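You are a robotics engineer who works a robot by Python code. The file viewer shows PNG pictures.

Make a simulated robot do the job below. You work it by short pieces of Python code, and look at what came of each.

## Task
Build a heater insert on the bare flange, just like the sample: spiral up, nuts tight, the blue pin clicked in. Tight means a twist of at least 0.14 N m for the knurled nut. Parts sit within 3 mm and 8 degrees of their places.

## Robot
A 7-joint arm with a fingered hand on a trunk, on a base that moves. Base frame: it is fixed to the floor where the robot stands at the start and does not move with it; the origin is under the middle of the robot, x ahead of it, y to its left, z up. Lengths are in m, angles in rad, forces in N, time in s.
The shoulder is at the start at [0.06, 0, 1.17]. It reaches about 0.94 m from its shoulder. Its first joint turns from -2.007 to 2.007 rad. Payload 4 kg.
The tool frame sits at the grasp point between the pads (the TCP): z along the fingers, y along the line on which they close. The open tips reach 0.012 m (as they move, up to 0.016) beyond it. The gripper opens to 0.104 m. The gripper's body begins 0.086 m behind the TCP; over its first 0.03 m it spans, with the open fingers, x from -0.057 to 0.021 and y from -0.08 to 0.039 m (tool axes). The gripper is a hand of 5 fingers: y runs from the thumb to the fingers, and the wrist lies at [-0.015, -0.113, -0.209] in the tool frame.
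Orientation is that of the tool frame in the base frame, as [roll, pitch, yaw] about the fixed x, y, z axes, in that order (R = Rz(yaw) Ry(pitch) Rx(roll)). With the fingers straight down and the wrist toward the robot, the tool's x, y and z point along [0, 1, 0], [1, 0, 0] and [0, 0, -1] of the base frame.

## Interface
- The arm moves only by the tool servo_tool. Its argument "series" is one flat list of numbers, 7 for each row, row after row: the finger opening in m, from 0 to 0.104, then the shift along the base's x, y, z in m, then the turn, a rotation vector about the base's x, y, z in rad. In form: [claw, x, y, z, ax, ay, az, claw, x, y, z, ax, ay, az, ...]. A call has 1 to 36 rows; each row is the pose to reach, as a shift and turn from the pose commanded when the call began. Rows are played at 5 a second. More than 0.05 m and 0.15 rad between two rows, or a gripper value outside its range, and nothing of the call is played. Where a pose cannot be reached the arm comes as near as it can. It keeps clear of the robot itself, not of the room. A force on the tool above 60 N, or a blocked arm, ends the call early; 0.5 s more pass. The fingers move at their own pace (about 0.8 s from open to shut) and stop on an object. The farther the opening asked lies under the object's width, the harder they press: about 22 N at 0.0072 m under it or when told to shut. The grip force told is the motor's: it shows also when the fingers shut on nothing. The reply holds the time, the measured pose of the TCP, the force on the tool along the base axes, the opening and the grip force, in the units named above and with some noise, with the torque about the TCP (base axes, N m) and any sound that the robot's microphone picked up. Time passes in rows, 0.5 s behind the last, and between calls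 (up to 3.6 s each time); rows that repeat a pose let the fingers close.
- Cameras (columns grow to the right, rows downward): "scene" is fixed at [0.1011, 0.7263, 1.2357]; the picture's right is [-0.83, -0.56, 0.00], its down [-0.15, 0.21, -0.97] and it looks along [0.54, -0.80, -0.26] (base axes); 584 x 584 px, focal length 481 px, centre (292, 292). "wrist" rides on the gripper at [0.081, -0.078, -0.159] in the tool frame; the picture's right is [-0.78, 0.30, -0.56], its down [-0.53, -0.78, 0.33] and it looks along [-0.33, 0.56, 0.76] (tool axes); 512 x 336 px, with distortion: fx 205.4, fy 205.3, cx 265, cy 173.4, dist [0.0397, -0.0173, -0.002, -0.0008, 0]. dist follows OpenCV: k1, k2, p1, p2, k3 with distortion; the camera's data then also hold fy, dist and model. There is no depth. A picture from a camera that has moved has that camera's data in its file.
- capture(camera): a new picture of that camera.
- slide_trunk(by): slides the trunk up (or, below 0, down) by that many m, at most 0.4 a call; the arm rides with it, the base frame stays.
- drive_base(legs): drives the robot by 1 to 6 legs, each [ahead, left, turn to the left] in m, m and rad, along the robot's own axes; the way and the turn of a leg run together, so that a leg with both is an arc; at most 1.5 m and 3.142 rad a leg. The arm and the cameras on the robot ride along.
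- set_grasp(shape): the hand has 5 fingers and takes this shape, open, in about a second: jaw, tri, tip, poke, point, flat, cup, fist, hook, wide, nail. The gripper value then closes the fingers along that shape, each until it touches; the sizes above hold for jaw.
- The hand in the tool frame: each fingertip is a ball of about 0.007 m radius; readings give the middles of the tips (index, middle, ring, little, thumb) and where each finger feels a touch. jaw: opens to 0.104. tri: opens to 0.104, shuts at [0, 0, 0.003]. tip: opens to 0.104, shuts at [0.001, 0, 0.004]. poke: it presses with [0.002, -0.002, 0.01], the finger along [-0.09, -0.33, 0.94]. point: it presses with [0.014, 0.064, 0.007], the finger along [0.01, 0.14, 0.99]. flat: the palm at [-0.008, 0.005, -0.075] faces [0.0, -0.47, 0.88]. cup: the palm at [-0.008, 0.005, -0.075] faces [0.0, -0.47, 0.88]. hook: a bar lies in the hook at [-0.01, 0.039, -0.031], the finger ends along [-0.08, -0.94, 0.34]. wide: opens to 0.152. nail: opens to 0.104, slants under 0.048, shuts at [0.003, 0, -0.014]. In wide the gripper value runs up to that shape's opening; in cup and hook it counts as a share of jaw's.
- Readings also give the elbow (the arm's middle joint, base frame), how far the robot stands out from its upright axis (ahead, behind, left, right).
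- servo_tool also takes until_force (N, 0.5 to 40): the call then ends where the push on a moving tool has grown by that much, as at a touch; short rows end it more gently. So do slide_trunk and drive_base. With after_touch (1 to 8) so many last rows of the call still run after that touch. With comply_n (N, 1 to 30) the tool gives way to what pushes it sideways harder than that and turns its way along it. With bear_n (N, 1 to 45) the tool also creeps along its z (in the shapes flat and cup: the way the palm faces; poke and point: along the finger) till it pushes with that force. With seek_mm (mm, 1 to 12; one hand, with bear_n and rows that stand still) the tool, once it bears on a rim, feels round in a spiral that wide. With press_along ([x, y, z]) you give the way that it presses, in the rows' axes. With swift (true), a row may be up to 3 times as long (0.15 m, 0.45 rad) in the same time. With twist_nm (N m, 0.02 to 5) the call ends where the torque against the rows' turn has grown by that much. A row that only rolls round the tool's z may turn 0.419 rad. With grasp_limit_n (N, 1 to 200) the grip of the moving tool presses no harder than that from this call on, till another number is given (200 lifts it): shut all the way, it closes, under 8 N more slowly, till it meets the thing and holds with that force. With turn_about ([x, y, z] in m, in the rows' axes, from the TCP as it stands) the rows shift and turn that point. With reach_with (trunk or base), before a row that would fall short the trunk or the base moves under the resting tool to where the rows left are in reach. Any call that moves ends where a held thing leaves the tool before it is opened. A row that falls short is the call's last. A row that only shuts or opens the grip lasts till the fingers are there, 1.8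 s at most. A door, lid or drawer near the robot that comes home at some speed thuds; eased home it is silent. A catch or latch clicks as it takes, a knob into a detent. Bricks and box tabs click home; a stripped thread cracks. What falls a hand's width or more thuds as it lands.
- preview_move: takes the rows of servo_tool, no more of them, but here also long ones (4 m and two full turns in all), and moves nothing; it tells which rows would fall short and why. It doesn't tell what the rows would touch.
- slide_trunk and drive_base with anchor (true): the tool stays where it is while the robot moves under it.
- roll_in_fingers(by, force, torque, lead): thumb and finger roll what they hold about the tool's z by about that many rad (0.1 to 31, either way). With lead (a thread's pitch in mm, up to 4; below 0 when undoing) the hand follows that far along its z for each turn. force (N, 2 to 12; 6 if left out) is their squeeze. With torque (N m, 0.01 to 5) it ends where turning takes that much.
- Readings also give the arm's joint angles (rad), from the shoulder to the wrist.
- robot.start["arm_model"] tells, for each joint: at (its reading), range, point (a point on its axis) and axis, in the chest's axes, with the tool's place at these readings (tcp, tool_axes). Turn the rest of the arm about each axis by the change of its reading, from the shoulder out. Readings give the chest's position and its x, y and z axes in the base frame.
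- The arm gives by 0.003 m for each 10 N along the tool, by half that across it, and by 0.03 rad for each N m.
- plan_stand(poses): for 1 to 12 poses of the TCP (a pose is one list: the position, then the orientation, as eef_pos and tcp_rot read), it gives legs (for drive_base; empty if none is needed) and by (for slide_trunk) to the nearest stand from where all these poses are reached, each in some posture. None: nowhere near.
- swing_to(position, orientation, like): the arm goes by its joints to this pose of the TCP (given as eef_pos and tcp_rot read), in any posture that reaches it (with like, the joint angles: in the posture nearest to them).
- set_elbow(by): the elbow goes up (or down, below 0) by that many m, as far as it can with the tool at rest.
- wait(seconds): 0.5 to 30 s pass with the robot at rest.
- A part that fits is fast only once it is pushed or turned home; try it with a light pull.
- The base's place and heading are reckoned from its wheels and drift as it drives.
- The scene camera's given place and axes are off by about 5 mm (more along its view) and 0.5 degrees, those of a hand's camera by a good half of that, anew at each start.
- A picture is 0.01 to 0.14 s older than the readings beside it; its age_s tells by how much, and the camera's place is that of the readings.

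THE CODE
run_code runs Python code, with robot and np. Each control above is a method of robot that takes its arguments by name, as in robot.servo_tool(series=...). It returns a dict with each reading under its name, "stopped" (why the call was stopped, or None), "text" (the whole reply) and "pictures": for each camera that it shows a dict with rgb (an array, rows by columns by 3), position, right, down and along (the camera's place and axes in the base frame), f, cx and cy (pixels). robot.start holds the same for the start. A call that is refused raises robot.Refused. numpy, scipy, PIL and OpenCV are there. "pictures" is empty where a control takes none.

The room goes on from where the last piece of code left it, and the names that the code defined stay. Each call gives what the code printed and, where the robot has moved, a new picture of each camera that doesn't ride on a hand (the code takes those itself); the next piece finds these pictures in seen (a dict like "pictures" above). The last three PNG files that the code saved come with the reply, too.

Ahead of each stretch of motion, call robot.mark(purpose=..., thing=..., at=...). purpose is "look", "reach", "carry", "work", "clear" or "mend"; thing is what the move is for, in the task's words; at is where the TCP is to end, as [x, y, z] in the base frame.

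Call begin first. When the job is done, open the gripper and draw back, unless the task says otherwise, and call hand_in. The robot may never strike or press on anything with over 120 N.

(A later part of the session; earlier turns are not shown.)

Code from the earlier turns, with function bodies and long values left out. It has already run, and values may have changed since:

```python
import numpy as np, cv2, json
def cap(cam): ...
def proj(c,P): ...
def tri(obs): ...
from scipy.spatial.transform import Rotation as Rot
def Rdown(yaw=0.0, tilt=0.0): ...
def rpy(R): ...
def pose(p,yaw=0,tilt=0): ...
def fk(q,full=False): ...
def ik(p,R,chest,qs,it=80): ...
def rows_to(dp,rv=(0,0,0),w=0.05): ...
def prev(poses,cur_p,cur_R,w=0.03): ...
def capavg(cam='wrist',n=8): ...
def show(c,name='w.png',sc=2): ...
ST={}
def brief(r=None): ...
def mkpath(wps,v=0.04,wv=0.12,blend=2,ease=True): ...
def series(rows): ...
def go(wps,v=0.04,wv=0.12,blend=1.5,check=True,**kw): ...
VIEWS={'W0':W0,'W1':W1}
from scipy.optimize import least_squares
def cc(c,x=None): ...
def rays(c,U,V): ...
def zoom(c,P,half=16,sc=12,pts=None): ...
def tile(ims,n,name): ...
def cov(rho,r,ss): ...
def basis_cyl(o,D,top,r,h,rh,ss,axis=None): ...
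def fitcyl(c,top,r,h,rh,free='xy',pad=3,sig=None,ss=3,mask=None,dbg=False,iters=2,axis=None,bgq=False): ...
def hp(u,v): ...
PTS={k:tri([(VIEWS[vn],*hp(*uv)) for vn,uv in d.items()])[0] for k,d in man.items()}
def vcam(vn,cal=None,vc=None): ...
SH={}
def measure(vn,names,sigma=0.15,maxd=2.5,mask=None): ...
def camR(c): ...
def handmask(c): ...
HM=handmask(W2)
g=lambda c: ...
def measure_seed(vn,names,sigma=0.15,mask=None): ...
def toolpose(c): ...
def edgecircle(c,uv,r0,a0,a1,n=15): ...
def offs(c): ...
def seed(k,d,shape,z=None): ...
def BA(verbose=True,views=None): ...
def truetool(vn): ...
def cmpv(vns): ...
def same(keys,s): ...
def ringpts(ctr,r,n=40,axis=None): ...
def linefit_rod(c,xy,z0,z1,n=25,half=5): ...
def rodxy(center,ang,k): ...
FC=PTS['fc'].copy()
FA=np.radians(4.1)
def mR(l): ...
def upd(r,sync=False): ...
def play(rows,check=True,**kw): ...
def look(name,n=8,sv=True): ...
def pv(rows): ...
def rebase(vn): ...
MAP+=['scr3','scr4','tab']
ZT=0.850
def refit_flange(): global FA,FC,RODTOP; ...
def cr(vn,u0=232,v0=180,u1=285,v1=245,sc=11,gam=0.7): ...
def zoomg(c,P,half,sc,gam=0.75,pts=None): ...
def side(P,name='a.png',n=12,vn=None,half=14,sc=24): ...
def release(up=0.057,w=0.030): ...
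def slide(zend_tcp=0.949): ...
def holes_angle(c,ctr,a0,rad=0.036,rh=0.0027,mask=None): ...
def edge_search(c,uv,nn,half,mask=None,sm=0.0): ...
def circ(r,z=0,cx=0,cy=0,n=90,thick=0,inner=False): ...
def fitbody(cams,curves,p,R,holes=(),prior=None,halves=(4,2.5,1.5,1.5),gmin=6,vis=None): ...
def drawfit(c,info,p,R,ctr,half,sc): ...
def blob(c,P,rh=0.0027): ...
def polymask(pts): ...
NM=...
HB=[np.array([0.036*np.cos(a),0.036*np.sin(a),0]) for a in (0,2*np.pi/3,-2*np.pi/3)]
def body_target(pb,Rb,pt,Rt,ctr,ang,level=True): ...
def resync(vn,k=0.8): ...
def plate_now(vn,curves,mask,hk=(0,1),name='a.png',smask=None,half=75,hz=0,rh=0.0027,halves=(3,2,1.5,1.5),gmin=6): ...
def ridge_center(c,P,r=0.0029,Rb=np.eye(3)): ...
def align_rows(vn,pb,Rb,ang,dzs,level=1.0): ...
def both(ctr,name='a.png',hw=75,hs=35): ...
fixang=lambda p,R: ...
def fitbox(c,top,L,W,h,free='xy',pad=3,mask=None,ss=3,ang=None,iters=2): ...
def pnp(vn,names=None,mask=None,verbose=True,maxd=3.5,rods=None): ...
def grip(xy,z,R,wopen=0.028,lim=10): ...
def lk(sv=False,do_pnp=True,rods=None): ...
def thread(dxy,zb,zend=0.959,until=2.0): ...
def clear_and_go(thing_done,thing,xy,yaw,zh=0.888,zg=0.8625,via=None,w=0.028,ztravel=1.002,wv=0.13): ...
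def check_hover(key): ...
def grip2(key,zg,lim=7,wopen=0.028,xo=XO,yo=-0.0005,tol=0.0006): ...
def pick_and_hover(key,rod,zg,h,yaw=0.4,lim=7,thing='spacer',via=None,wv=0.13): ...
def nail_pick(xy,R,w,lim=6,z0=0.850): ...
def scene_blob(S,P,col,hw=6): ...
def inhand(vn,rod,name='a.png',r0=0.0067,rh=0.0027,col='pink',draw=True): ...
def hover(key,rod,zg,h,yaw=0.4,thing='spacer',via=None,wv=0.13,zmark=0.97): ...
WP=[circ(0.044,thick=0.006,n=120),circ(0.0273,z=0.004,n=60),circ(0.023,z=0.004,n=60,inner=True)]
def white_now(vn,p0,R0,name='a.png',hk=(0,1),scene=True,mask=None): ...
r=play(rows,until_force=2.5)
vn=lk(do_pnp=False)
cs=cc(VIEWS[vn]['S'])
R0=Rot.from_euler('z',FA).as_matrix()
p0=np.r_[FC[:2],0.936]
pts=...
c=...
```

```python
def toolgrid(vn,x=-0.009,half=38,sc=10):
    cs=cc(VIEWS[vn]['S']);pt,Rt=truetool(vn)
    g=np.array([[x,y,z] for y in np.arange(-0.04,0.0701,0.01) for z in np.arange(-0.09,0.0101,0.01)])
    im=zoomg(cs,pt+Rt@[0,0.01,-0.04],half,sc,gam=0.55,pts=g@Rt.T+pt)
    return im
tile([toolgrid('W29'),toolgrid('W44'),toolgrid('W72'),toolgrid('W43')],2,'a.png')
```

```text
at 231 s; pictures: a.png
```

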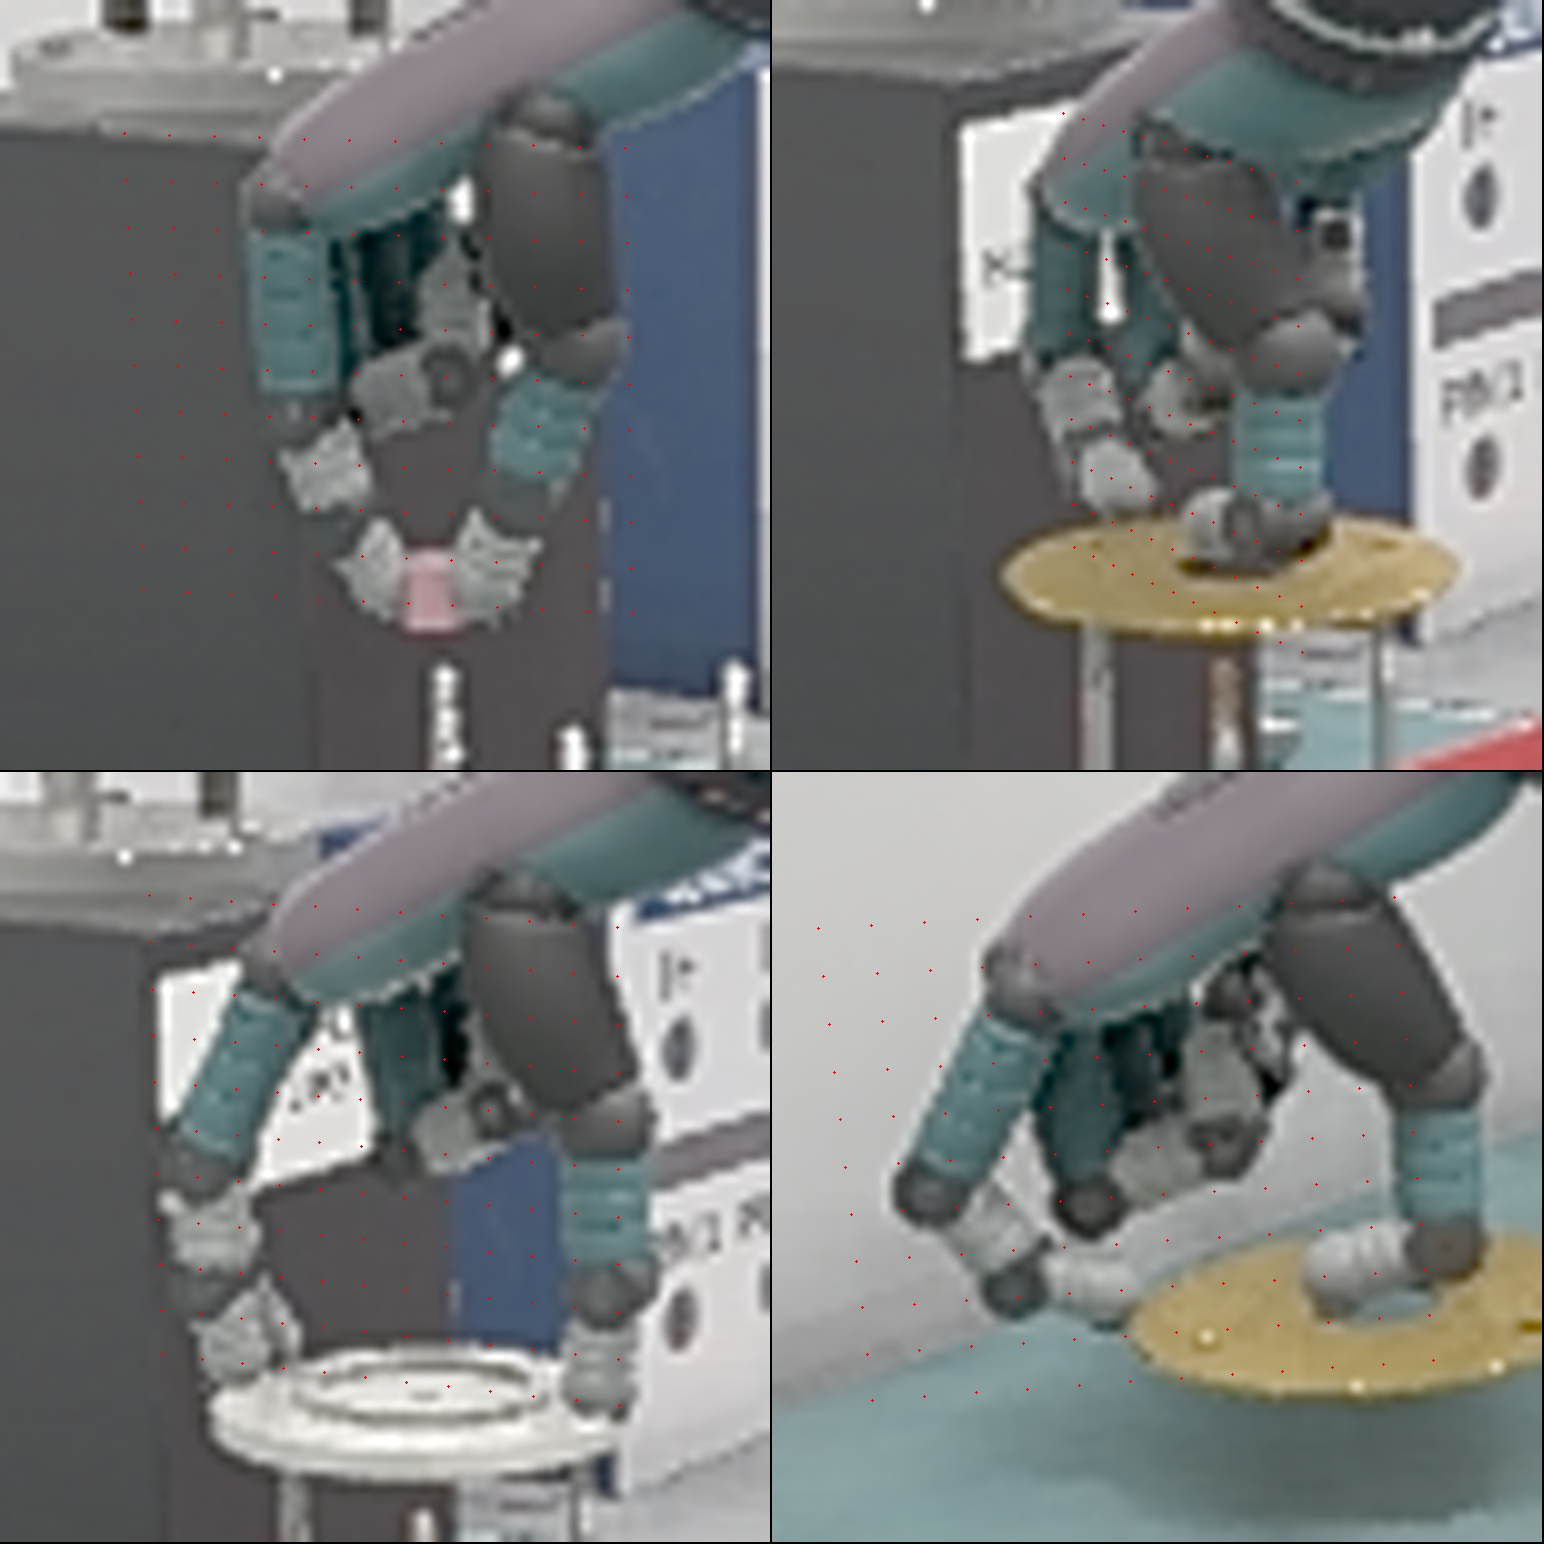

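```python
def Rtilt(psi,tau): return Rdown(psi)@Rot.from_euler('y',-tau).as_matrix()
BM=np.array([0.001,0,-0.0145])
TAU=0.21
Rh=Rtilt(0.0,TAU);print(Rh)
H=PTS['heater'];print(H,SH['heater'])
ph=np.r_[H[:2],0.858]-Rh@BM
Rp=Rtilt(np.radians(4.25-30),TAU);pp=np.r_[FC[:2],0.948]-Rp@BM
print(ph,pp)
ST['w']=0.0
rows=mkpath([(ST['p']+[0.004,0,0.03],None,0.0),(np.r_[0.80,-0.045,1.01],Rh,0.046),(ph+[0,0.002,0.07],Rh,0.046),(ph,Rh,0.046)],v=0.05,wv=0.15)
pv(rows)
rows=mkpath([(ph,Rh,0.046),(ph+[0,0,0.14],Rh,0.0),(pp+[0,0,0.06],Rp,0.0),(pp,Rp,0.0)],v=0.05,wv=0.15)
pv(rows)
```

```text
[[ 0.      1.      0.    ]
 [ 0.978   0.     -0.2085]
 [-0.2085  0.     -0.978 ]]
[ 0.9033 -0.0529  0.8576] (0.021, 0.006, 0.004)
[ 0.9033 -0.0569  0.844 ] [ 0.7054 -0.0579  0.934 ]
9 every row is in reach
fingertips at the last pose, as now bent (base frame): [[0.912, -0.049, 0.838], [0.915, -0.066, 0.842], [0.895, -0.07, 0.904], [0.893, -0.079, 0.912], [0.895, -0.058, 0.841]]
15 every row is in reach
fingertips at the last pose, as now bent (base frame): [[0.716, -0.055, 0.928], [0.712, -0.071, 0.932], [0.693, -0.066, 0.994], [0.687, -0.074, 1.002], [0.697, -0.055, 0.931]]
at 231 s; pictures: scene
```

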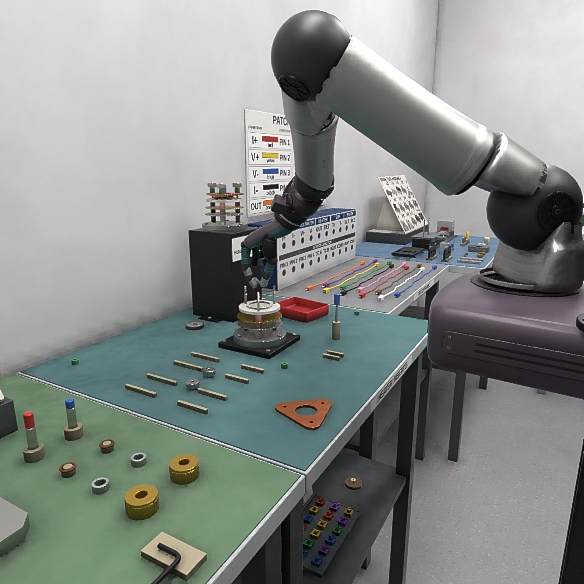

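```python
p=ST['p'].copy()
robot.mark(purpose='clear',thing='white ceramic plate',at=[float(p[0]+0.01),float(p[1]),1.02])
go([(np.r_[p[0]+0.01,p[1]+0.002,1.02],None,0.03,0.02)],blend=1)
robot.mark(purpose='reach',thing='heater',at=[float(x) for x in ph])
upd(robot.set_grasp(shape='nail'));ST['w']=0.104
r=go([(np.r_[0.83,-0.048,1.012],Rtilt(0.04,0.17),0.06),(ph+[-0.004,0.003,0.08],Rh,0.046),(ph+[0,0,0.028],Rh,0.046,0.02),(ph+[0,0,0.028],Rh,0.046)],v=0.04)
print(r['fingertips'])
vn=lk(sv=True,do_pnp=False);pnp(vn,mask=NM)
```

```text
t 232.1 p [0.7149, -0.0515, 1.0202] yaw 0.165 z [ 0.0016  0.0003 -1.    ] F [-0.2, 1.4, -0.3] T [-0.01, 0.02, 0.01] w 0.0278 g 0.1 stop None ["joints allow a turn about the tool's z of: [3.491, -3.142]"]
   read-cmd [-0.5  0.9  0.2] q [-0.668, 0.976, -1.264, 1.852, 1.752, 0.993, -1.494] chest z 1.1724
t 235.6 p [0.9032, -0.0556, 0.8709] yaw 0.008 z [ 0.0071 -0.2084 -0.978 ] F [-1.3, -0.4, 0.7] T [0.0, -0.02, -0.02] w 0.0462 g 0.1 stop None ["joints allow a turn about the tool's z of: [1.396, -1.222]"]
   read-cmd [-0.1  1.3 -1.1] q [-0.457, 1.52, -1.175, 1.091, 1.689, 0.623, -0.885] chest z 1.1742
[[0.0009, 0.03, -0.0137], [-0.0097, -0.0035, -0.0468], [-0.0255, -0.0071, -0.0559], [-0.037, -0.0079, -0.0619], [0.001, -0.0313, -0.0157]]
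few features 1
at 236 s; pictures: scene, w.png
```

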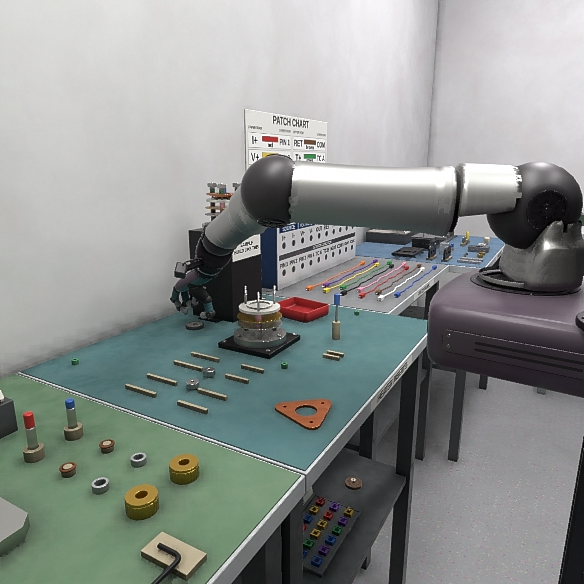

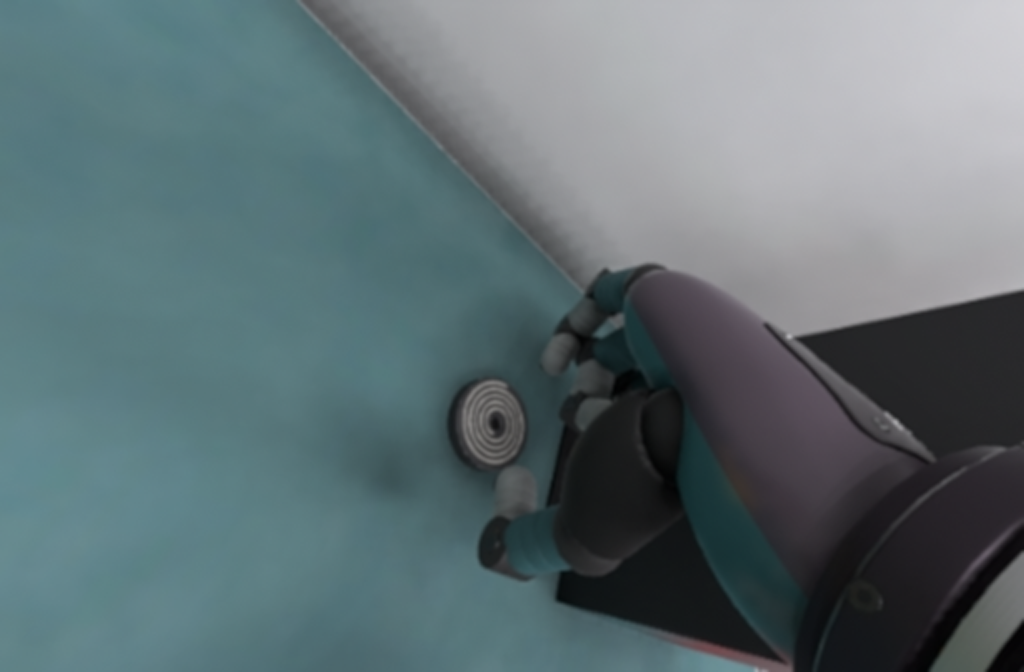

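```python
c=vcam(vn);pt,Rt=truetool(vn)
f=fitcyl(c,PTS['heater'],0.021,0.0072,0.004,mask=NM,iters=3);print(f['top'],f['rms'],PTS['heater'])
top=f['top']
print('in tool',Rt.T@(top-pt)*1e3,'ball mid',pt+Rt@BM)
S=capavg('scene',12);cs=cc(S)
pts=np.vstack([ringpts(top,0.021),ringpts(top,0.004,12),ringpts(np.r_[top[:2],ZT],0.021)])
tile([zoomg(c,top,32,12,gam=0.55,pts=pts),zoomg(cs,top+[0,0,0.015],24,16,gam=0.6,pts=pts)],2,'a.png')
```

```text
[ 0.9033 -0.0527  0.8576] 13.596564270194758 [ 0.9033 -0.0529  0.8576]
in tool [ 6.4916  0.072  12.7569] ball mid [ 0.9031 -0.0524  0.8854]
at 236 s; pictures: a.png
```

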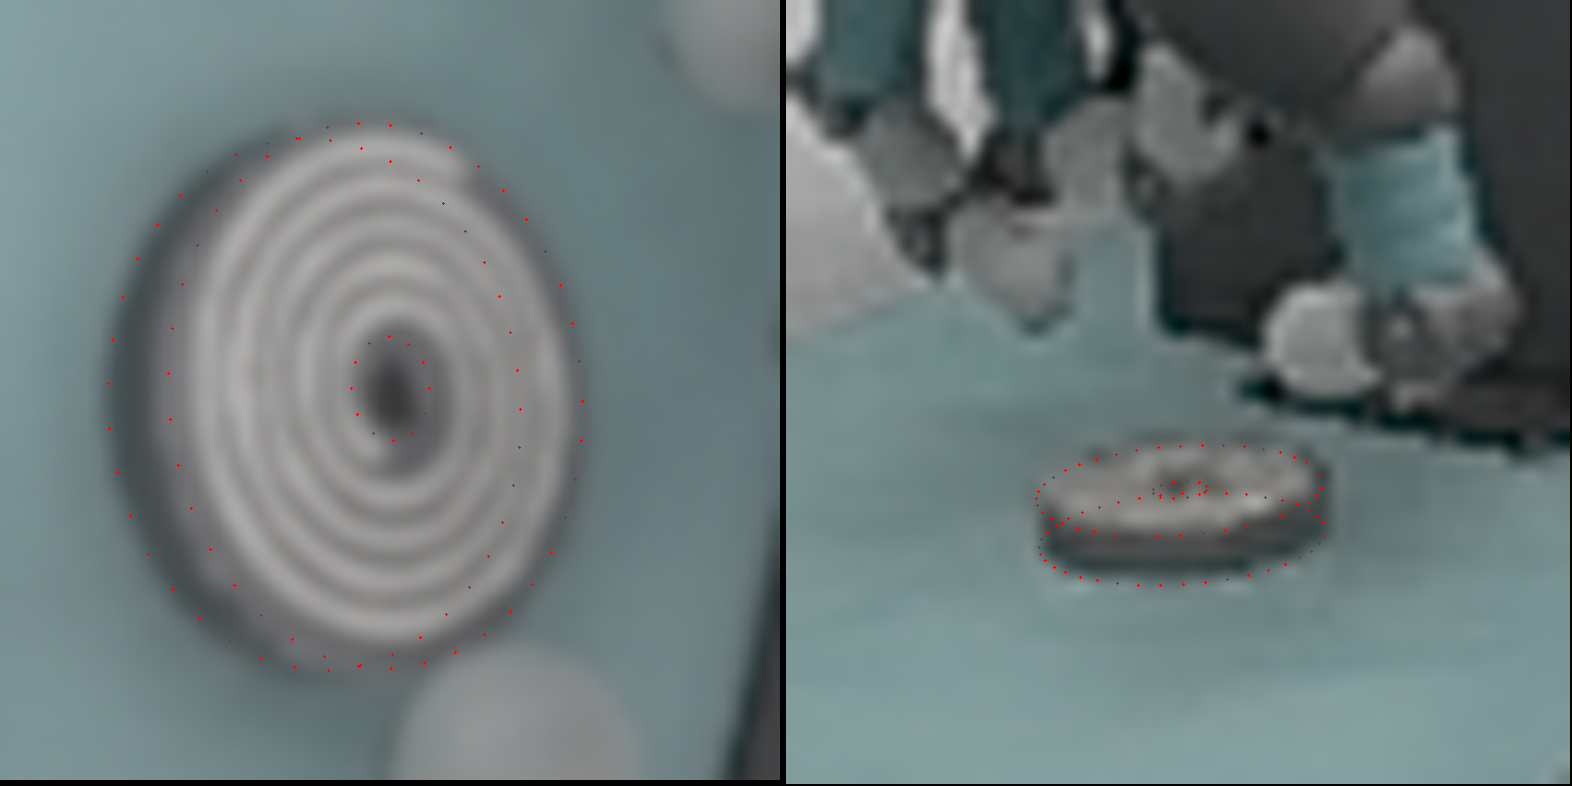

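```python
xy=ST['p'][:2]+[0.0008,-0.0003]
r=nail_pick(xy,Rh,0.046,lim=8,z0=0.850)
if 'heater' in MAP: MAP.remove('heater')
vn=lk(do_pnp=False);c=vcam(vn);S=capavg('scene',12);cs=cc(S)
tile([zoomg(c,top,40,9,gam=0.55,pts=pts),zoomg(cs,top+[0,0,0.015],24,16,gam=0.6,pts=pts)],2,'a.png')
```

```text
t 236.8 p [0.9038, -0.057, 0.851] yaw 0.008 z [ 0.0071 -0.2084 -0.978 ] F [0.1, 0.3, 0.2] T [0.04, 0.0, -0.02] w 0.0462 g 0.1 stop None ["joints allow a turn about the tool's z of: [1.396, -1.222]"]
   read-cmd [-0.3  0.2  1. ] q [-0.442, 1.552, -1.148, 1.066, 1.703, 0.59, -0.894] chest z 1.1742
t 238.7 p [0.9043, -0.0574, 0.8454] yaw 0.007 z [ 0.0087 -0.2065 -0.9784] F [-1.3, -0.4, 2.2] T [0.02, -0.03, -0.01] w 0.0453 g 0.1 stop stopped in row 7: the force on the tool changed by as much as was asked; the commanded pose now lies on the row's line, as far along as the tool got ['touch: [[0.0054, 0.0258, -0.0056], -, -, -, -]', "joints allow a turn about the tool's z of: [1.396, -1.047]", "stopped in row 7: the force on the tool changed by as much as was asked; the commanded pose now lies on the row's line, as far along as the tool got"]
   read-cmd [0. 0. 0.] q [-0.436, 1.559, -1.14, 1.058, 1.705, 0.579, -0.895] chest z 1.1742
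t 240.6 p [0.9039, -0.0562, 0.845] yaw 0.007 z [ 0.0087 -0.2065 -0.9784] F [0.3, 0.1, 4.7] T [0.01, -0.01, 0.0] w 0.0375 g 7.9 stop None ['mean force: [-0.13, -0.3, 3.65]', 'touch: [[0.0025, 0.0216, -0.0136], -, -, -, [-0.0006, -0.0222, -0.0116]]', "joints allow a turn about the tool's z of: [1.396, -1.047]"]
   read-cmd [0. 0. 0.] q [-0.436, 1.557, -1.138, 1.059, 1.707, 0.578, -0.899] chest z 1.1742
[[0.0021, 0.0263, -0.0135], [-0.009, -0.0026, -0.0581], [-0.0251, -0.0063, -0.064], [-0.0358, -0.0062, -0.0702], [0.0004, -0.027, -0.0151]]
at 241 s; pictures: scene, a.png
```

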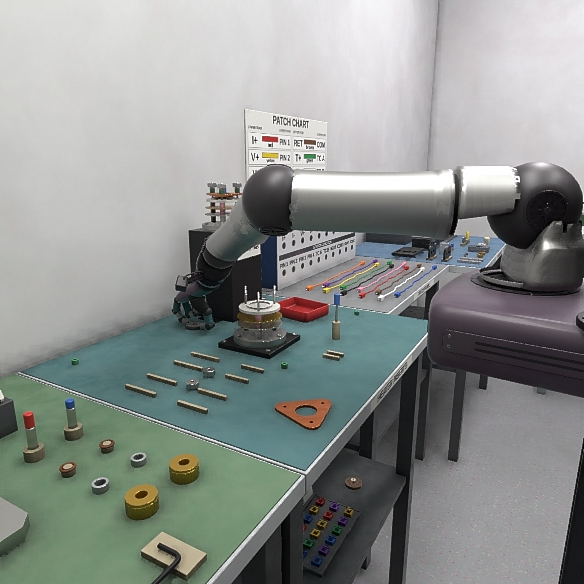

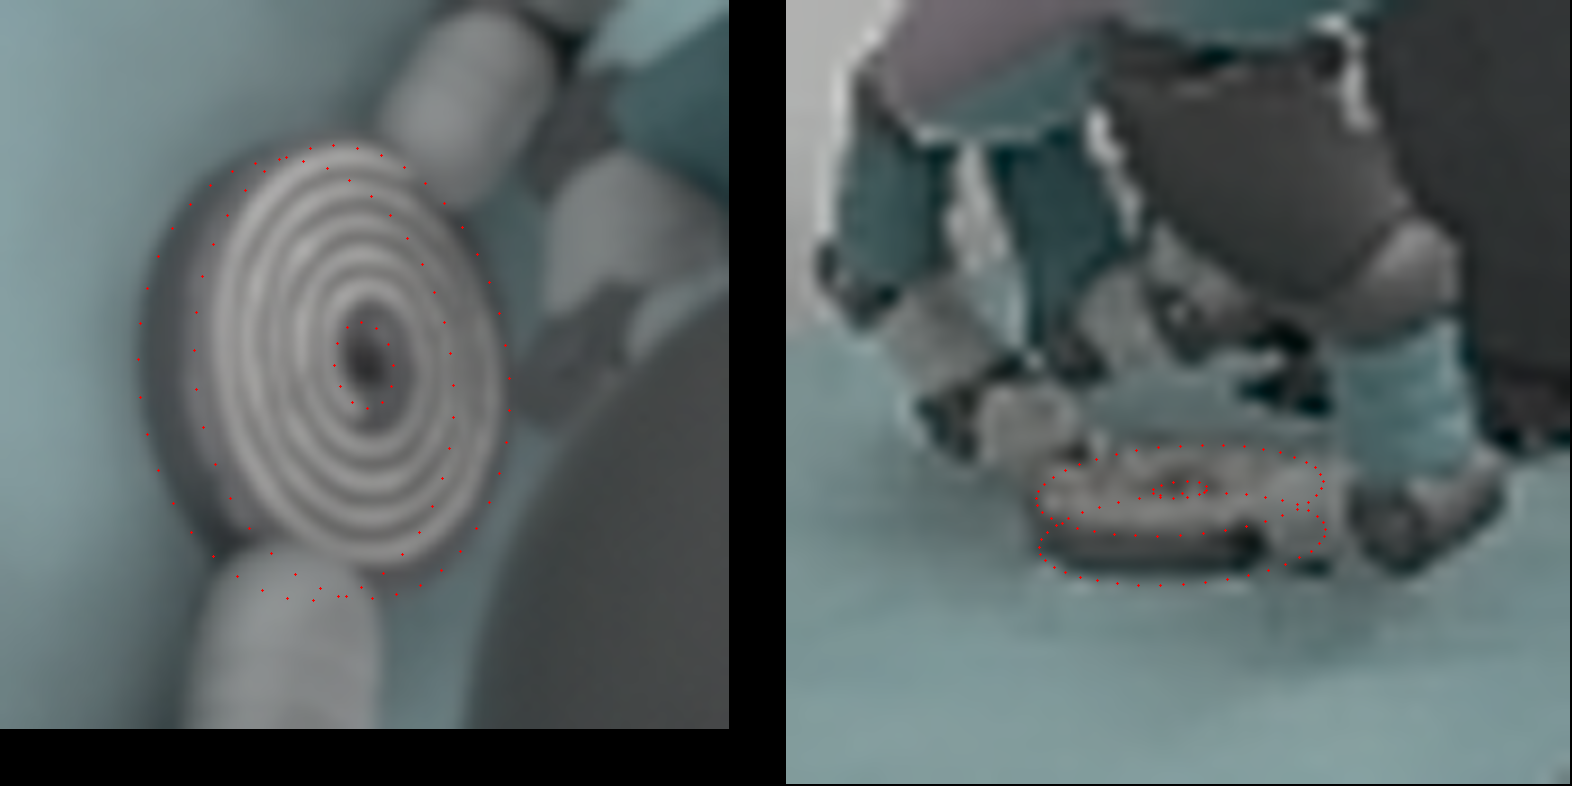

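```python
robot.mark(purpose='carry',thing='heater',at=[float(x) for x in pp])
p=ST['p'].copy()
r=play([(p+[0,0,z],Rh,0.0) for z in (0.004,0.010,0.018,0.026)])
print(r['fingertips'],r['touch'])
vn=lk(do_pnp=False);c=vcam(vn);pt,Rt=truetool(vn);S=capavg('scene',12);cs=cc(S)
t2=top+[0,0,ST['mp'][2]-0.845];pts=np.vstack([ringpts(t2,0.021),ringpts(t2,0.004,12),ringpts(t2-[0,0,0.0076],0.021)])
tile([zoomg(c,t2,40,9,gam=0.55,pts=pts),zoomg(cs,t2+[0,0,0.005],24,16,gam=0.6,pts=pts)],2,'a.png')
```

```text
t 241.9 p [0.9043, -0.0575, 0.8682] yaw 0.007 z [ 0.0059 -0.2074 -0.9782] F [-0.8, -0.1, -0.5] T [-0.03, 0.04, -0.01] w 0.0371 g 8.5 stop None ['touch: [[0.0028, 0.0205, -0.0138], -, -, -, [0.0003, -0.0225, -0.0131]]', "joints allow a turn about the tool's z of: [1.396, -1.222]"]
   read-cmd [ 0.2 -0.3 -0.8] q [-0.445, 1.513, -1.148, 1.084, 1.669, 0.606, -0.887] chest z 1.1742
[[0.0022, 0.0248, -0.0139], [-0.0087, -0.0031, -0.0585], [-0.0257, -0.0051, -0.0661], [-0.0375, -0.0051, -0.0705], [0.0004, -0.027, -0.0151]] [[0.0028, 0.0205, -0.0138], None, None, None, [0.0003, -0.0225, -0.0131]]
at 242 s; pictures: scene, a.png
```

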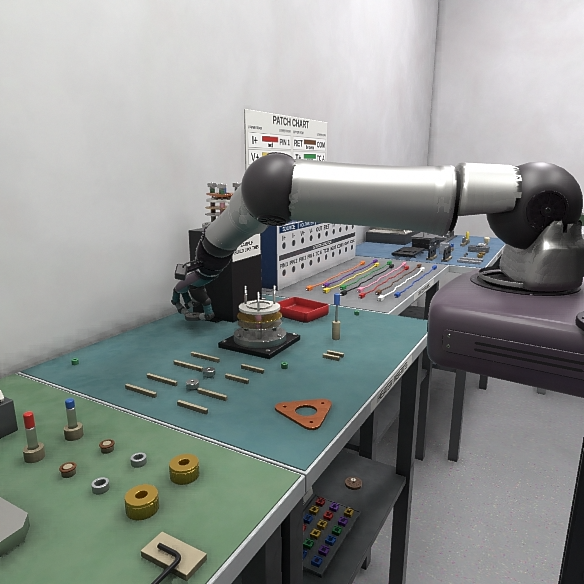

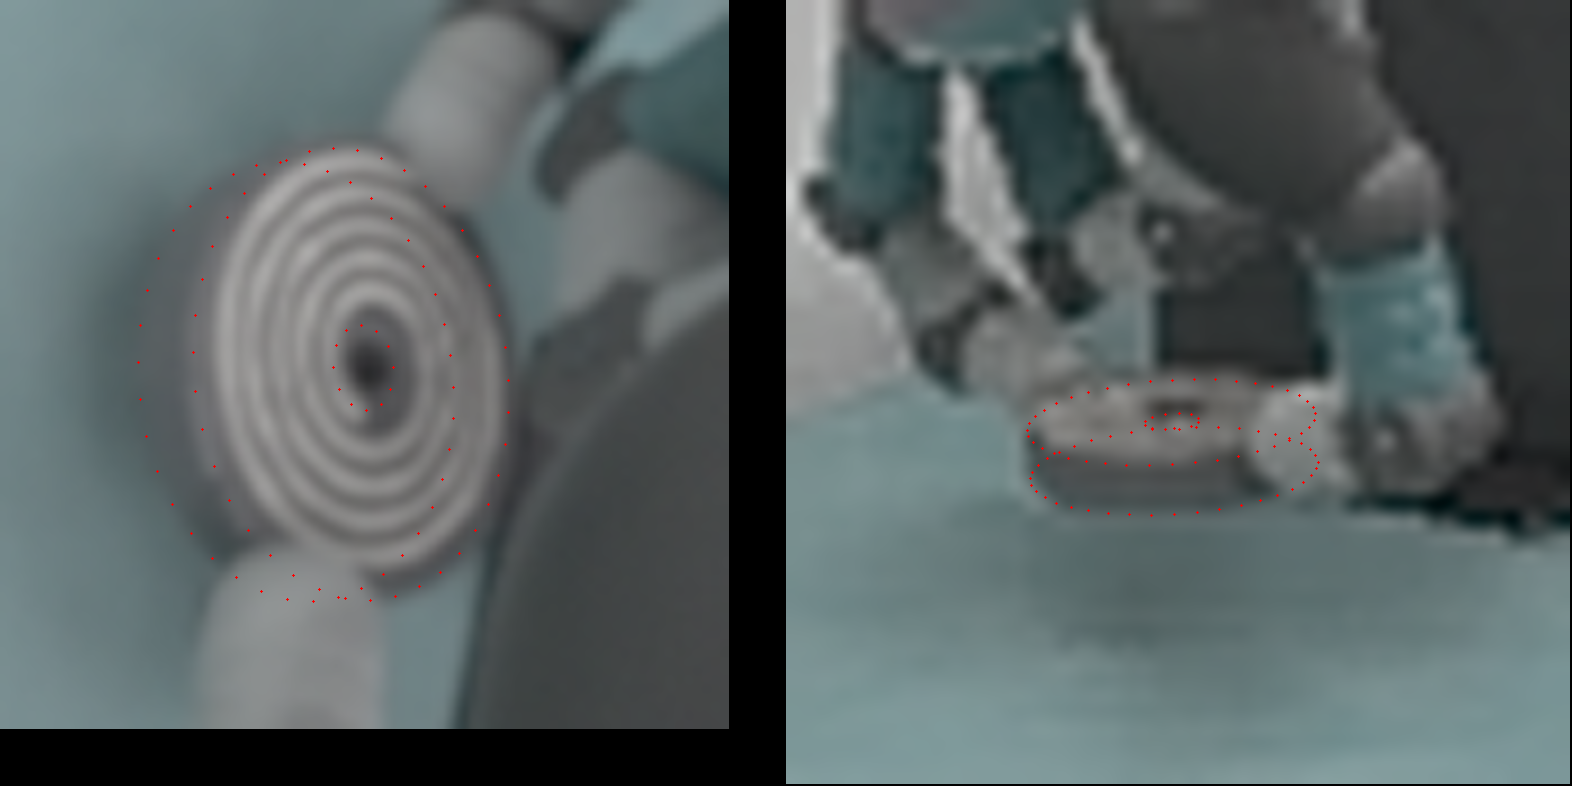

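```python
HT=Rt.T@(t2-pt);print(HT*1e3)
def heater_tcp(zb,R=Rp): return np.r_[FC[:2],zb+0.0076]-R@HT
p=ST['p'].copy()
hv=heater_tcp(0.956);print(hv)
wps=[(np.r_[0.895,-0.054,0.93],Rh,0.0,0.03),(np.r_[0.845,-0.052,0.992],Rtilt(-0.05,TAU),0.0,0.03),(np.r_[0.74,-0.057,0.996],Rtilt(-0.40,TAU),0.0,0.028),(np.r_[hv[:2],0.994],Rp,0.0,0.016),(hv,Rp,0.0,0.012),(hv,Rp,0.0)]
rows=mkpath(wps,v=0.03,wv=0.09,blend=1.5)
for r_ in rows: print(r_[0].round(4),round(float(np.arctan2(r_[1][1,1],r_[1][0,1])),2))
pv(rows)
```

```text
[  1.9976  -0.7457 -13.1606]
[ 0.7058 -0.0589  0.9511]
[ 0.9027 -0.0567  0.8785] 0.0
[ 0.899  -0.0554  0.903 ] 0.0
[ 0.8916 -0.0541  0.9296] -0.0
[ 0.8765 -0.0533  0.953 ] -0.02
[ 0.8586 -0.0526  0.975 ] -0.04
[ 0.838  -0.0525  0.9897] -0.08
[ 0.8133 -0.0535  0.9932] -0.16
[ 0.7877 -0.0547  0.9942] -0.24
[ 0.7621 -0.0559  0.9952] -0.33
[ 0.7396 -0.0571  0.9956] -0.39
[ 0.7228 -0.058   0.995 ] -0.42
[ 0.7102 -0.0587  0.9924] -0.44
[ 0.7058 -0.0589  0.9841] -0.45
[ 0.7058 -0.0589  0.9727] -0.45
[ 0.7058 -0.0589  0.9613] -0.45
[ 0.7058 -0.0589  0.9531] -0.45
[ 0.7058 -0.0589  0.9511] -0.45
17 every row is in reach
fingertips at the last pose, as now bent (base frame): [[0.73, -0.066, 0.965], [0.704, -0.055, 1.011], [0.696, -0.067, 1.021], [0.69, -0.076, 1.028], [0.682, -0.044, 0.966]]
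at 242 s; pictures: scene
```

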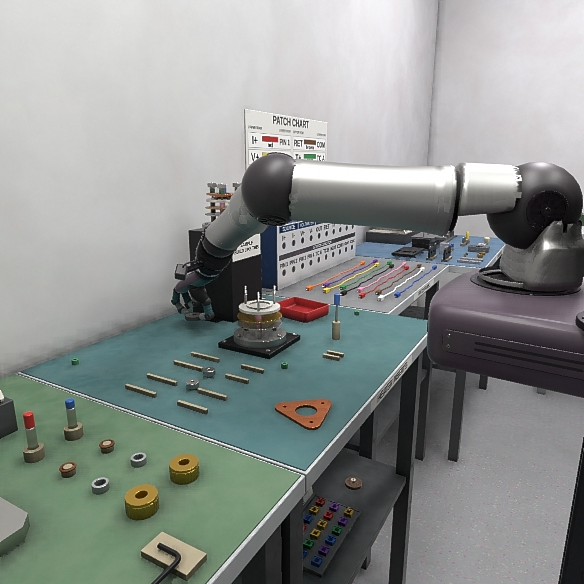

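```python
r=play(rows)
print(r['fingertips'],r['touch'])
vn=lk(sv=True,do_pnp=False);pnp(vn,mask=NM)
c=vcam(vn);pt,Rt=truetool(vn);S=capavg('scene',12);cs=cc(S);VIEWS[vn]['S']=S
t2=pt+Rt@HT;print(t2,(FC[:2]-t2[:2])*1e3)
ring=np.vstack([ringpts(np.r_[FC[:2],0.940],0.023),ringpts(np.r_[FC[:2],0.940],0.0273),ringpts(np.r_[FC[:2],0.936],0.044,48)])
pts=np.vstack([ringpts(t2,0.021),ringpts(t2,0.004,12),ringpts(t2-[0,0,0.0076],0.021),ring])
tile([zoomg(c,t2,64,6,gam=0.7,pts=pts),zoomg(cs,t2+[0,0,0.005],32,12,gam=0.7,pts=pts)],2,'a.png')
```

```text
t 245.6 p [0.7051, -0.0585, 0.9516] yaw -0.444 z [-0.0835 -0.19   -0.9782] F [-0.5, 0.0, 0.0] T [-0.01, 0.05, -0.02] w 0.0372 g 7.9 stop None ['touch: [[0.0037, 0.0214, -0.0134], -, -, -, [-0.0004, -0.0201, -0.0121]]', "joints allow a turn about the tool's z of: [2.967, -3.84]"]
   read-cmd [-0.7  0.4  0.5] q [-0.93, 1.311, -1.321, 1.864, 1.564, 0.599, -0.611] chest z 1.1743
[[0.0019, 0.0264, -0.0139], [-0.0087, -0.0031, -0.0585], [-0.0257, -0.0051, -0.0661], [-0.0375, -0.0051, -0.0705], [0.0004, -0.027, -0.0151]] [[0.0037, 0.0214, -0.0134], None, None, None, [-0.0004, -0.0201, -0.0121]]
W78 n 4 med 0.11 bad [] rods [] true [ 0.7054 -0.0585  0.9506] -read [ 0.3 -0.  -1. ] -cmd [-0.4  0.4 -0.6] [-3.  -7.4  5.9]
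[ 0.7066 -0.0539  0.963 ] [ 0.5552 -0.4089]
at 246 s; pictures: scene, w.png, a.png
```

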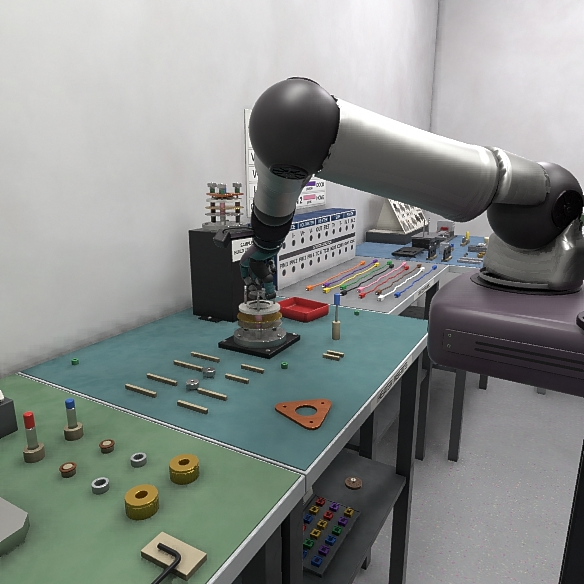

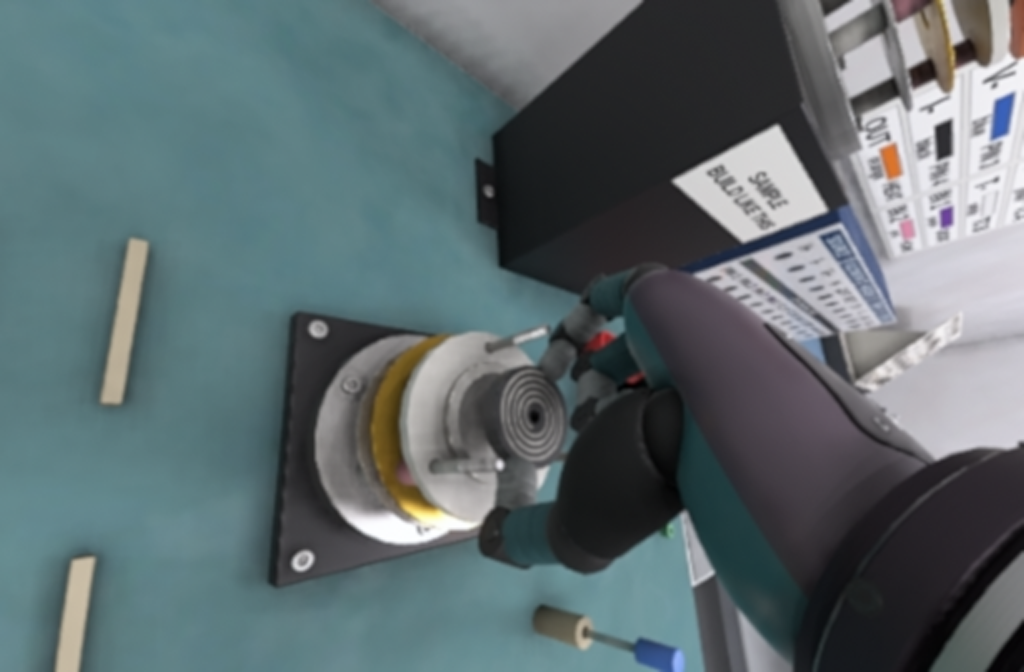

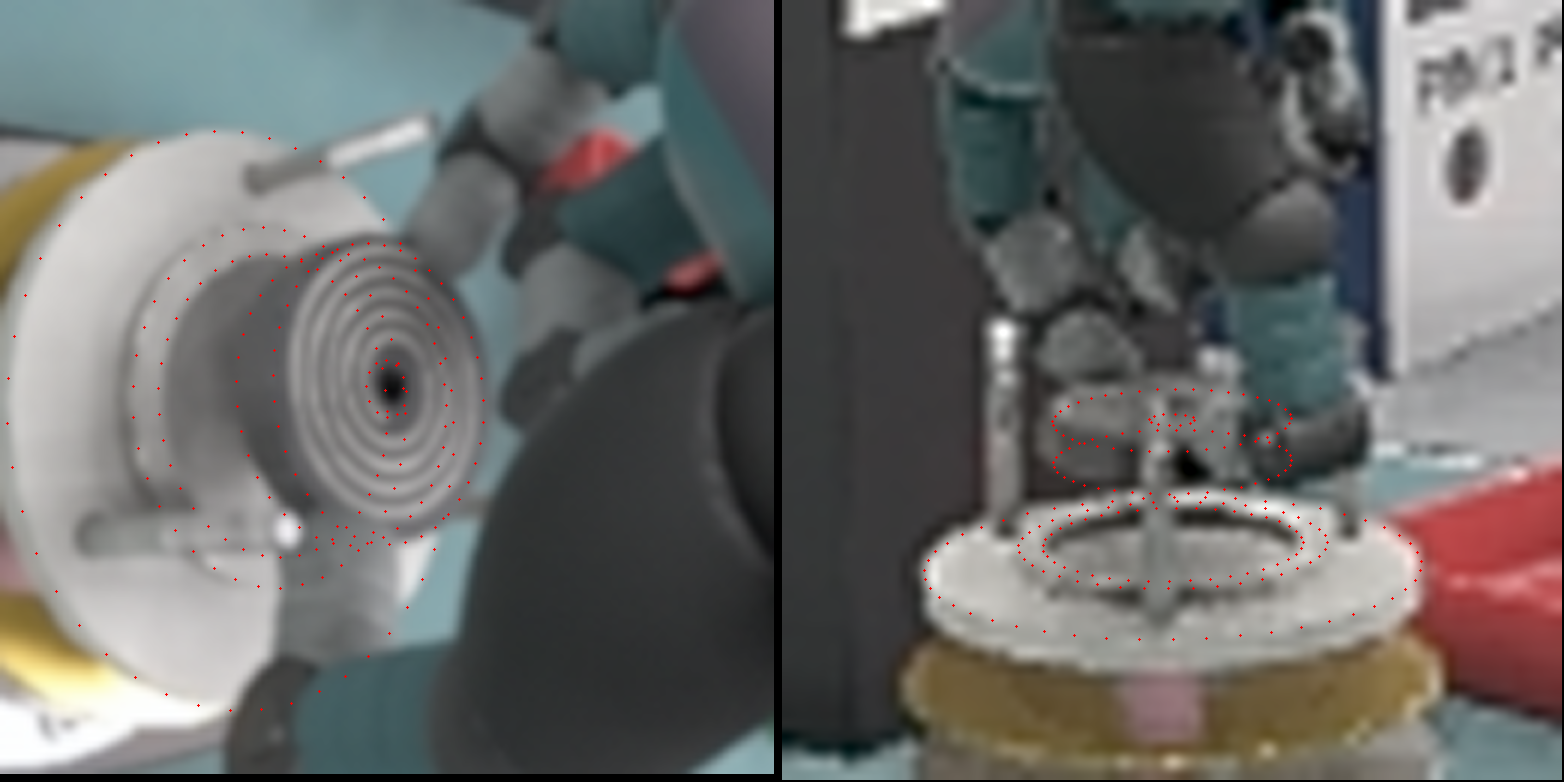

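```python
def stretch(c,P,half,sc,lo,hi,pts=None):
    d=dict(c);d['rgb']=(255*((c['f32']-lo)/(hi-lo)).clip(0,1)).astype(np.uint8);return zoom(d,P,half,sc,pts)
S=capavg('scene',24);cs=cc(S)
pts=np.vstack([ringpts(t2,0.021),ringpts(t2,0.003,12),ringpts(t2-[0,0,0.0076],0.021)])
tile([stretch(c,t2,36,10,30,190,pts=pts),stretch(cs,t2,18,20,20,150,pts=pts),stretch(c,t2,36,10,30,190),stretch(cs,t2,18,20,20,150)],2,'a.png')
```

```text
at 246 s; pictures: a.png
```

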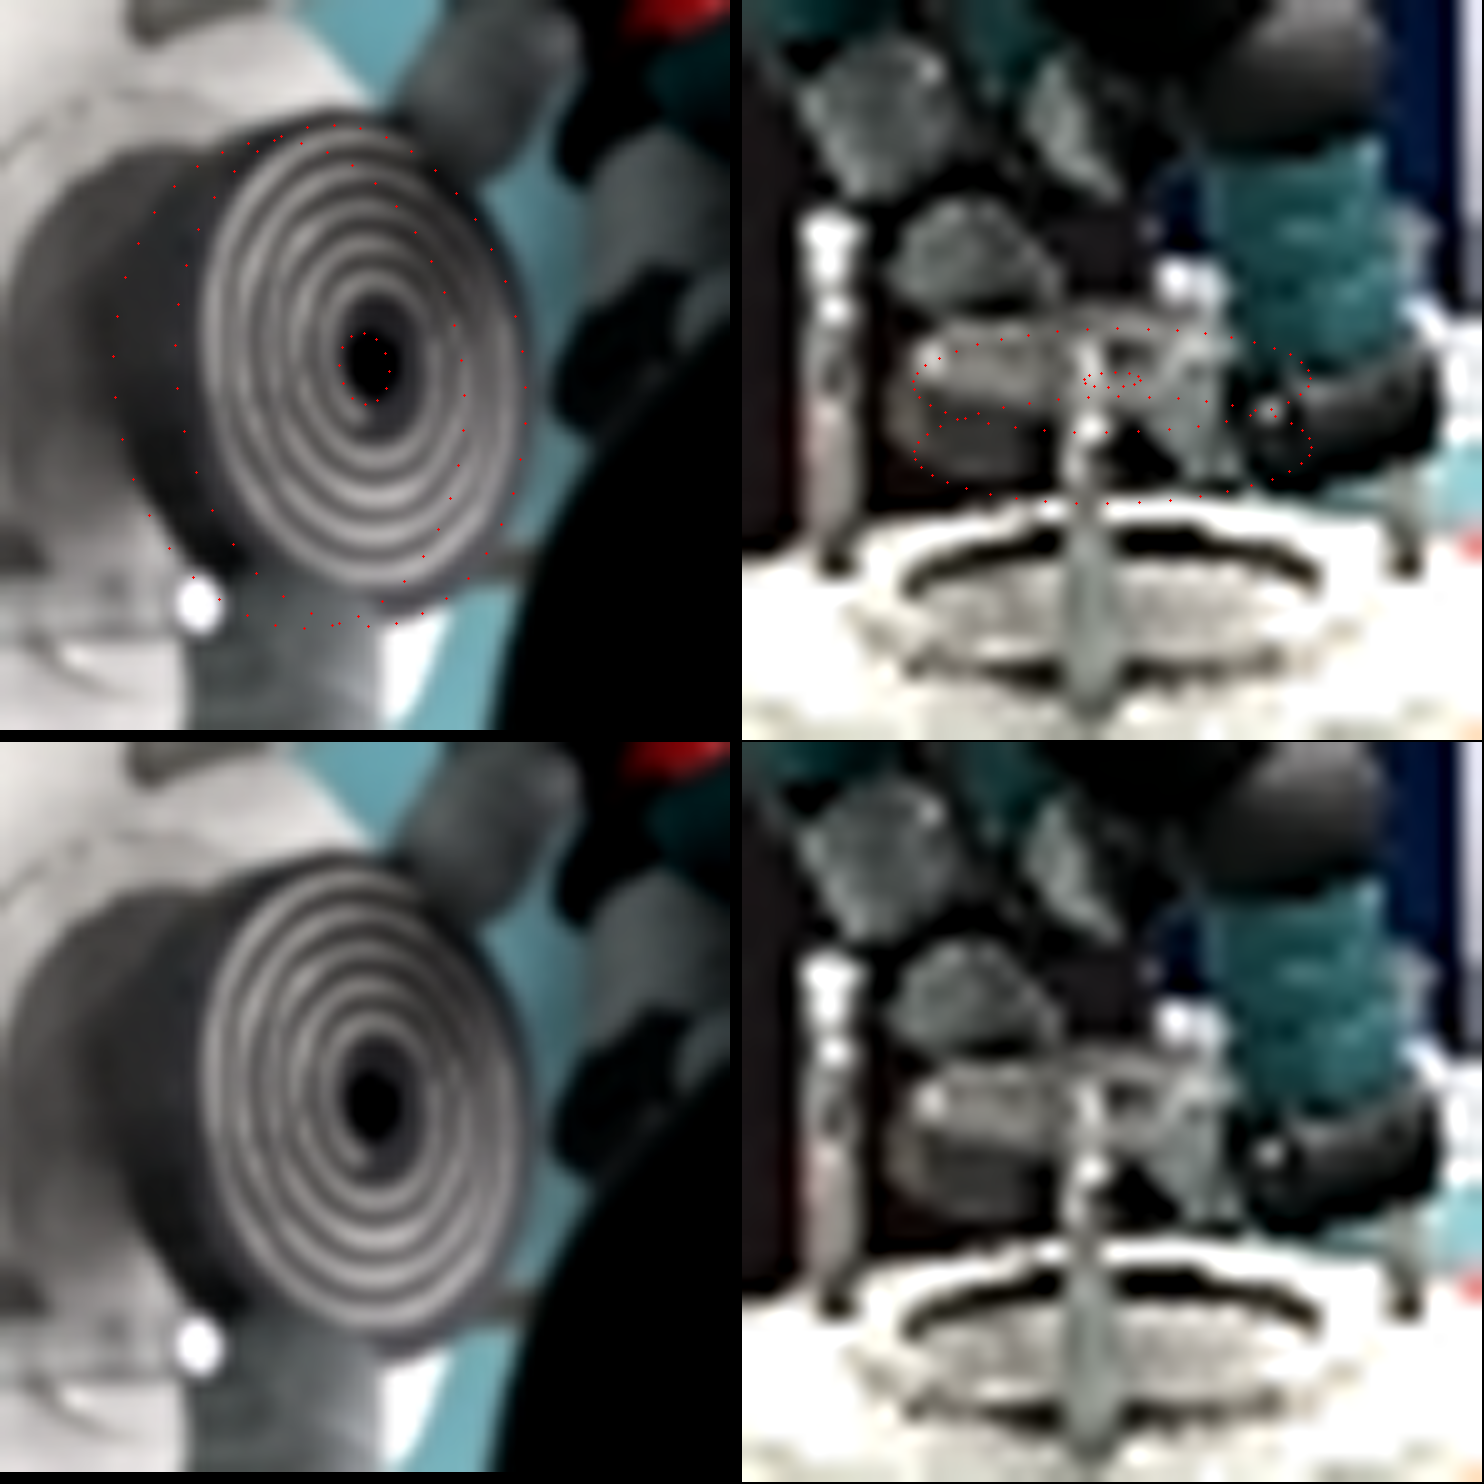

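```python
def fitdisc(cams,top,r,h,fixbottom=None,free_r=False,tilt=False,bore=None,halves=(3,2,1.5),gmin=3):
    x=np.r_[top,r,h,0,0];a=np.linspace(0,2*np.pi,72,endpoint=False);N0=np.c_[np.cos(a),np.sin(a),0*a]
    def geo(x,low,sel):
        R=Rot.from_rotvec([x[5],x[6],0]).as_matrix();return x[:3]+(N0[sel]*x[3]-np.where(low,x[4],0)[:,None]*[0,0,1.])@R.T
    for half in halves:
        data=[]
        for c,mask,wt in cams:
            v=c['position']-x[:3];v/=np.linalg.norm(v);low=N0@v>0;sel=np.arange(len(a))
            P=geo(x,low,sel);uv=proj(c,P);T=np.cross([0,0,1.],N0);tt=proj(c,P+1e-4*T)-uv;tt/=np.linalg.norm(tt,axis=1)[:,None];nn=np.c_[-tt[:,1],tt[:,0]]
            off,st,ok=edge_search(c,uv,nn,half,mask);ok&=st>gmin
            data.append((c,low[ok],sel[ok],(uv+off[:,None]*nn)[ok],nn[ok],wt))
        def F(x):
            res=[((proj(c,geo(x,low,sel))-U)*nn).sum(1)*wt/0.25 for c,low,sel,U,nn,wt in data]
            res.append([(x[3]-r)/(1e-2 if free_r else 1e-5),(x[4]-h)/(1e-2 if free_r else 1e-5),x[5]/(0.03 if tilt else 1e-4),x[6]/(0.03 if tilt else 1e-4)])
            if fixbottom: res.append([(x[2]-x[4]-fixbottom)/1e-4])
            if bore is not None: res.append((proj(cams[0][0],x[:3])[0]-bore)/0.15)
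            return np.concatenate(res)
        s=least_squares(F,x,x_scale=1e-3,loss='cauchy',f_scale=1.5);x=s.x
    return x,data,[((proj(c,geo(x,low,sel))-U)*nn).sum(1) for c,low,sel,U,nn,wt in data]
for v_ in ('W75','W27','W28','W6'):
    c_=vcam(v_)
    try:
        x,data,res=fitdisc([(c_,NM if v_=='W75' else HM,1)],np.r_[PTS['heater'][:2],0.857],0.0215,0.007,fixbottom=0.85,free_r=True)
        print(v_,x.round(5),len(res[0]),np.median(np.abs(res[0])))
    except Exception as e: print(v_,e)
```

```text
W75 [ 0.9037 -0.0535  0.8532  0.0222  0.0032 -0.      0.    ] 44 0.0898082468472364
W27 [ 0.9032 -0.0545  0.8485  0.0226 -0.0015  0.     -0.    ] 44 0.08258578717407235
W28 [ 0.9036 -0.0547  0.8503  0.0224  0.0003 -0.      0.    ] 32 0.06733018428218168
W6 [ 0.9023 -0.0519  0.8578  0.0198  0.0078  0.     -0.    ] 50 0.1139887811277672
at 246 s; pictures: none, as the robot has not moved
```

```python
resync(vn,0.6)
p=ST['p'].copy();d=np.array([0.0000,-0.0010,0])
r=play([(p+d+[0,0,z],Rp,0.0) for z in (-0.004,-0.008,-0.0115,-0.0135,-0.0135)],until_force=2.5)
if r['stopped']: ST['p'][:2]=(p+d)[:2]
print(r['fingertips'],r['touch'])
vn=lk(sv=False,do_pnp=False);pnp(vn,mask=NM)
c=vcam(vn);pt,Rt=truetool(vn);S=capavg('scene',24);cs=cc(S);VIEWS[vn]['S']=S
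t2=pt+Rt@HT;print(t2,(FC[:2]-t2[:2])*1e3)
pts=np.vstack([ringpts(t2,0.0215),ringpts(t2,0.003,12),ringpts(t2-[0,0,0.0076],0.0215),ring])
tile([stretch(c,t2,46,8,20,230,pts=pts),stretch(cs,t2,18,20,20,230,pts=pts),stretch(c,t2,46,8,20,230),stretch(cs,t2,18,20,20,230)],2,'a.png')
```

```text
t 246.9 p [0.705, -0.0611, 0.9379] yaw -0.444 z [-0.0851 -0.1915 -0.9778] F [0.8, -0.2, -0.4] T [-0.02, 0.02, -0.02] w 0.0372 g 7.5 stop None ['touch: [[0.0032, 0.0209, -0.0138], -, -, -, [-0.0002, -0.0211, -0.0119]]', "joints allow a turn about the tool's z of: [2.967, -2.967]"]
   read-cmd [-0.5 -1.4  0.6] q [-0.92, 1.326, -1.302, 1.861, 1.599, 0.585, -0.632] chest z 1.1713
[[0.0019, 0.0264, -0.0139], [-0.0087, -0.0031, -0.0585], [-0.0257, -0.0051, -0.0661], [-0.0375, -0.0051, -0.0705], [0.0004, -0.027, -0.0151]] [[0.0032, 0.0209, -0.0138], None, None, None, [-0.0002, -0.0211, -0.0119]]
W79 n 4 med 0.09 bad [] rods [] true [ 0.7055 -0.0597  0.9372] -read [ 0.5  1.4 -0.7] -cmd [-0.   0.  -0.1] [-4.8 -6.8  4. ]
[ 0.7068 -0.055   0.9496] [0.3758 0.701 ]
at 247 s; pictures: scene, a.png
```

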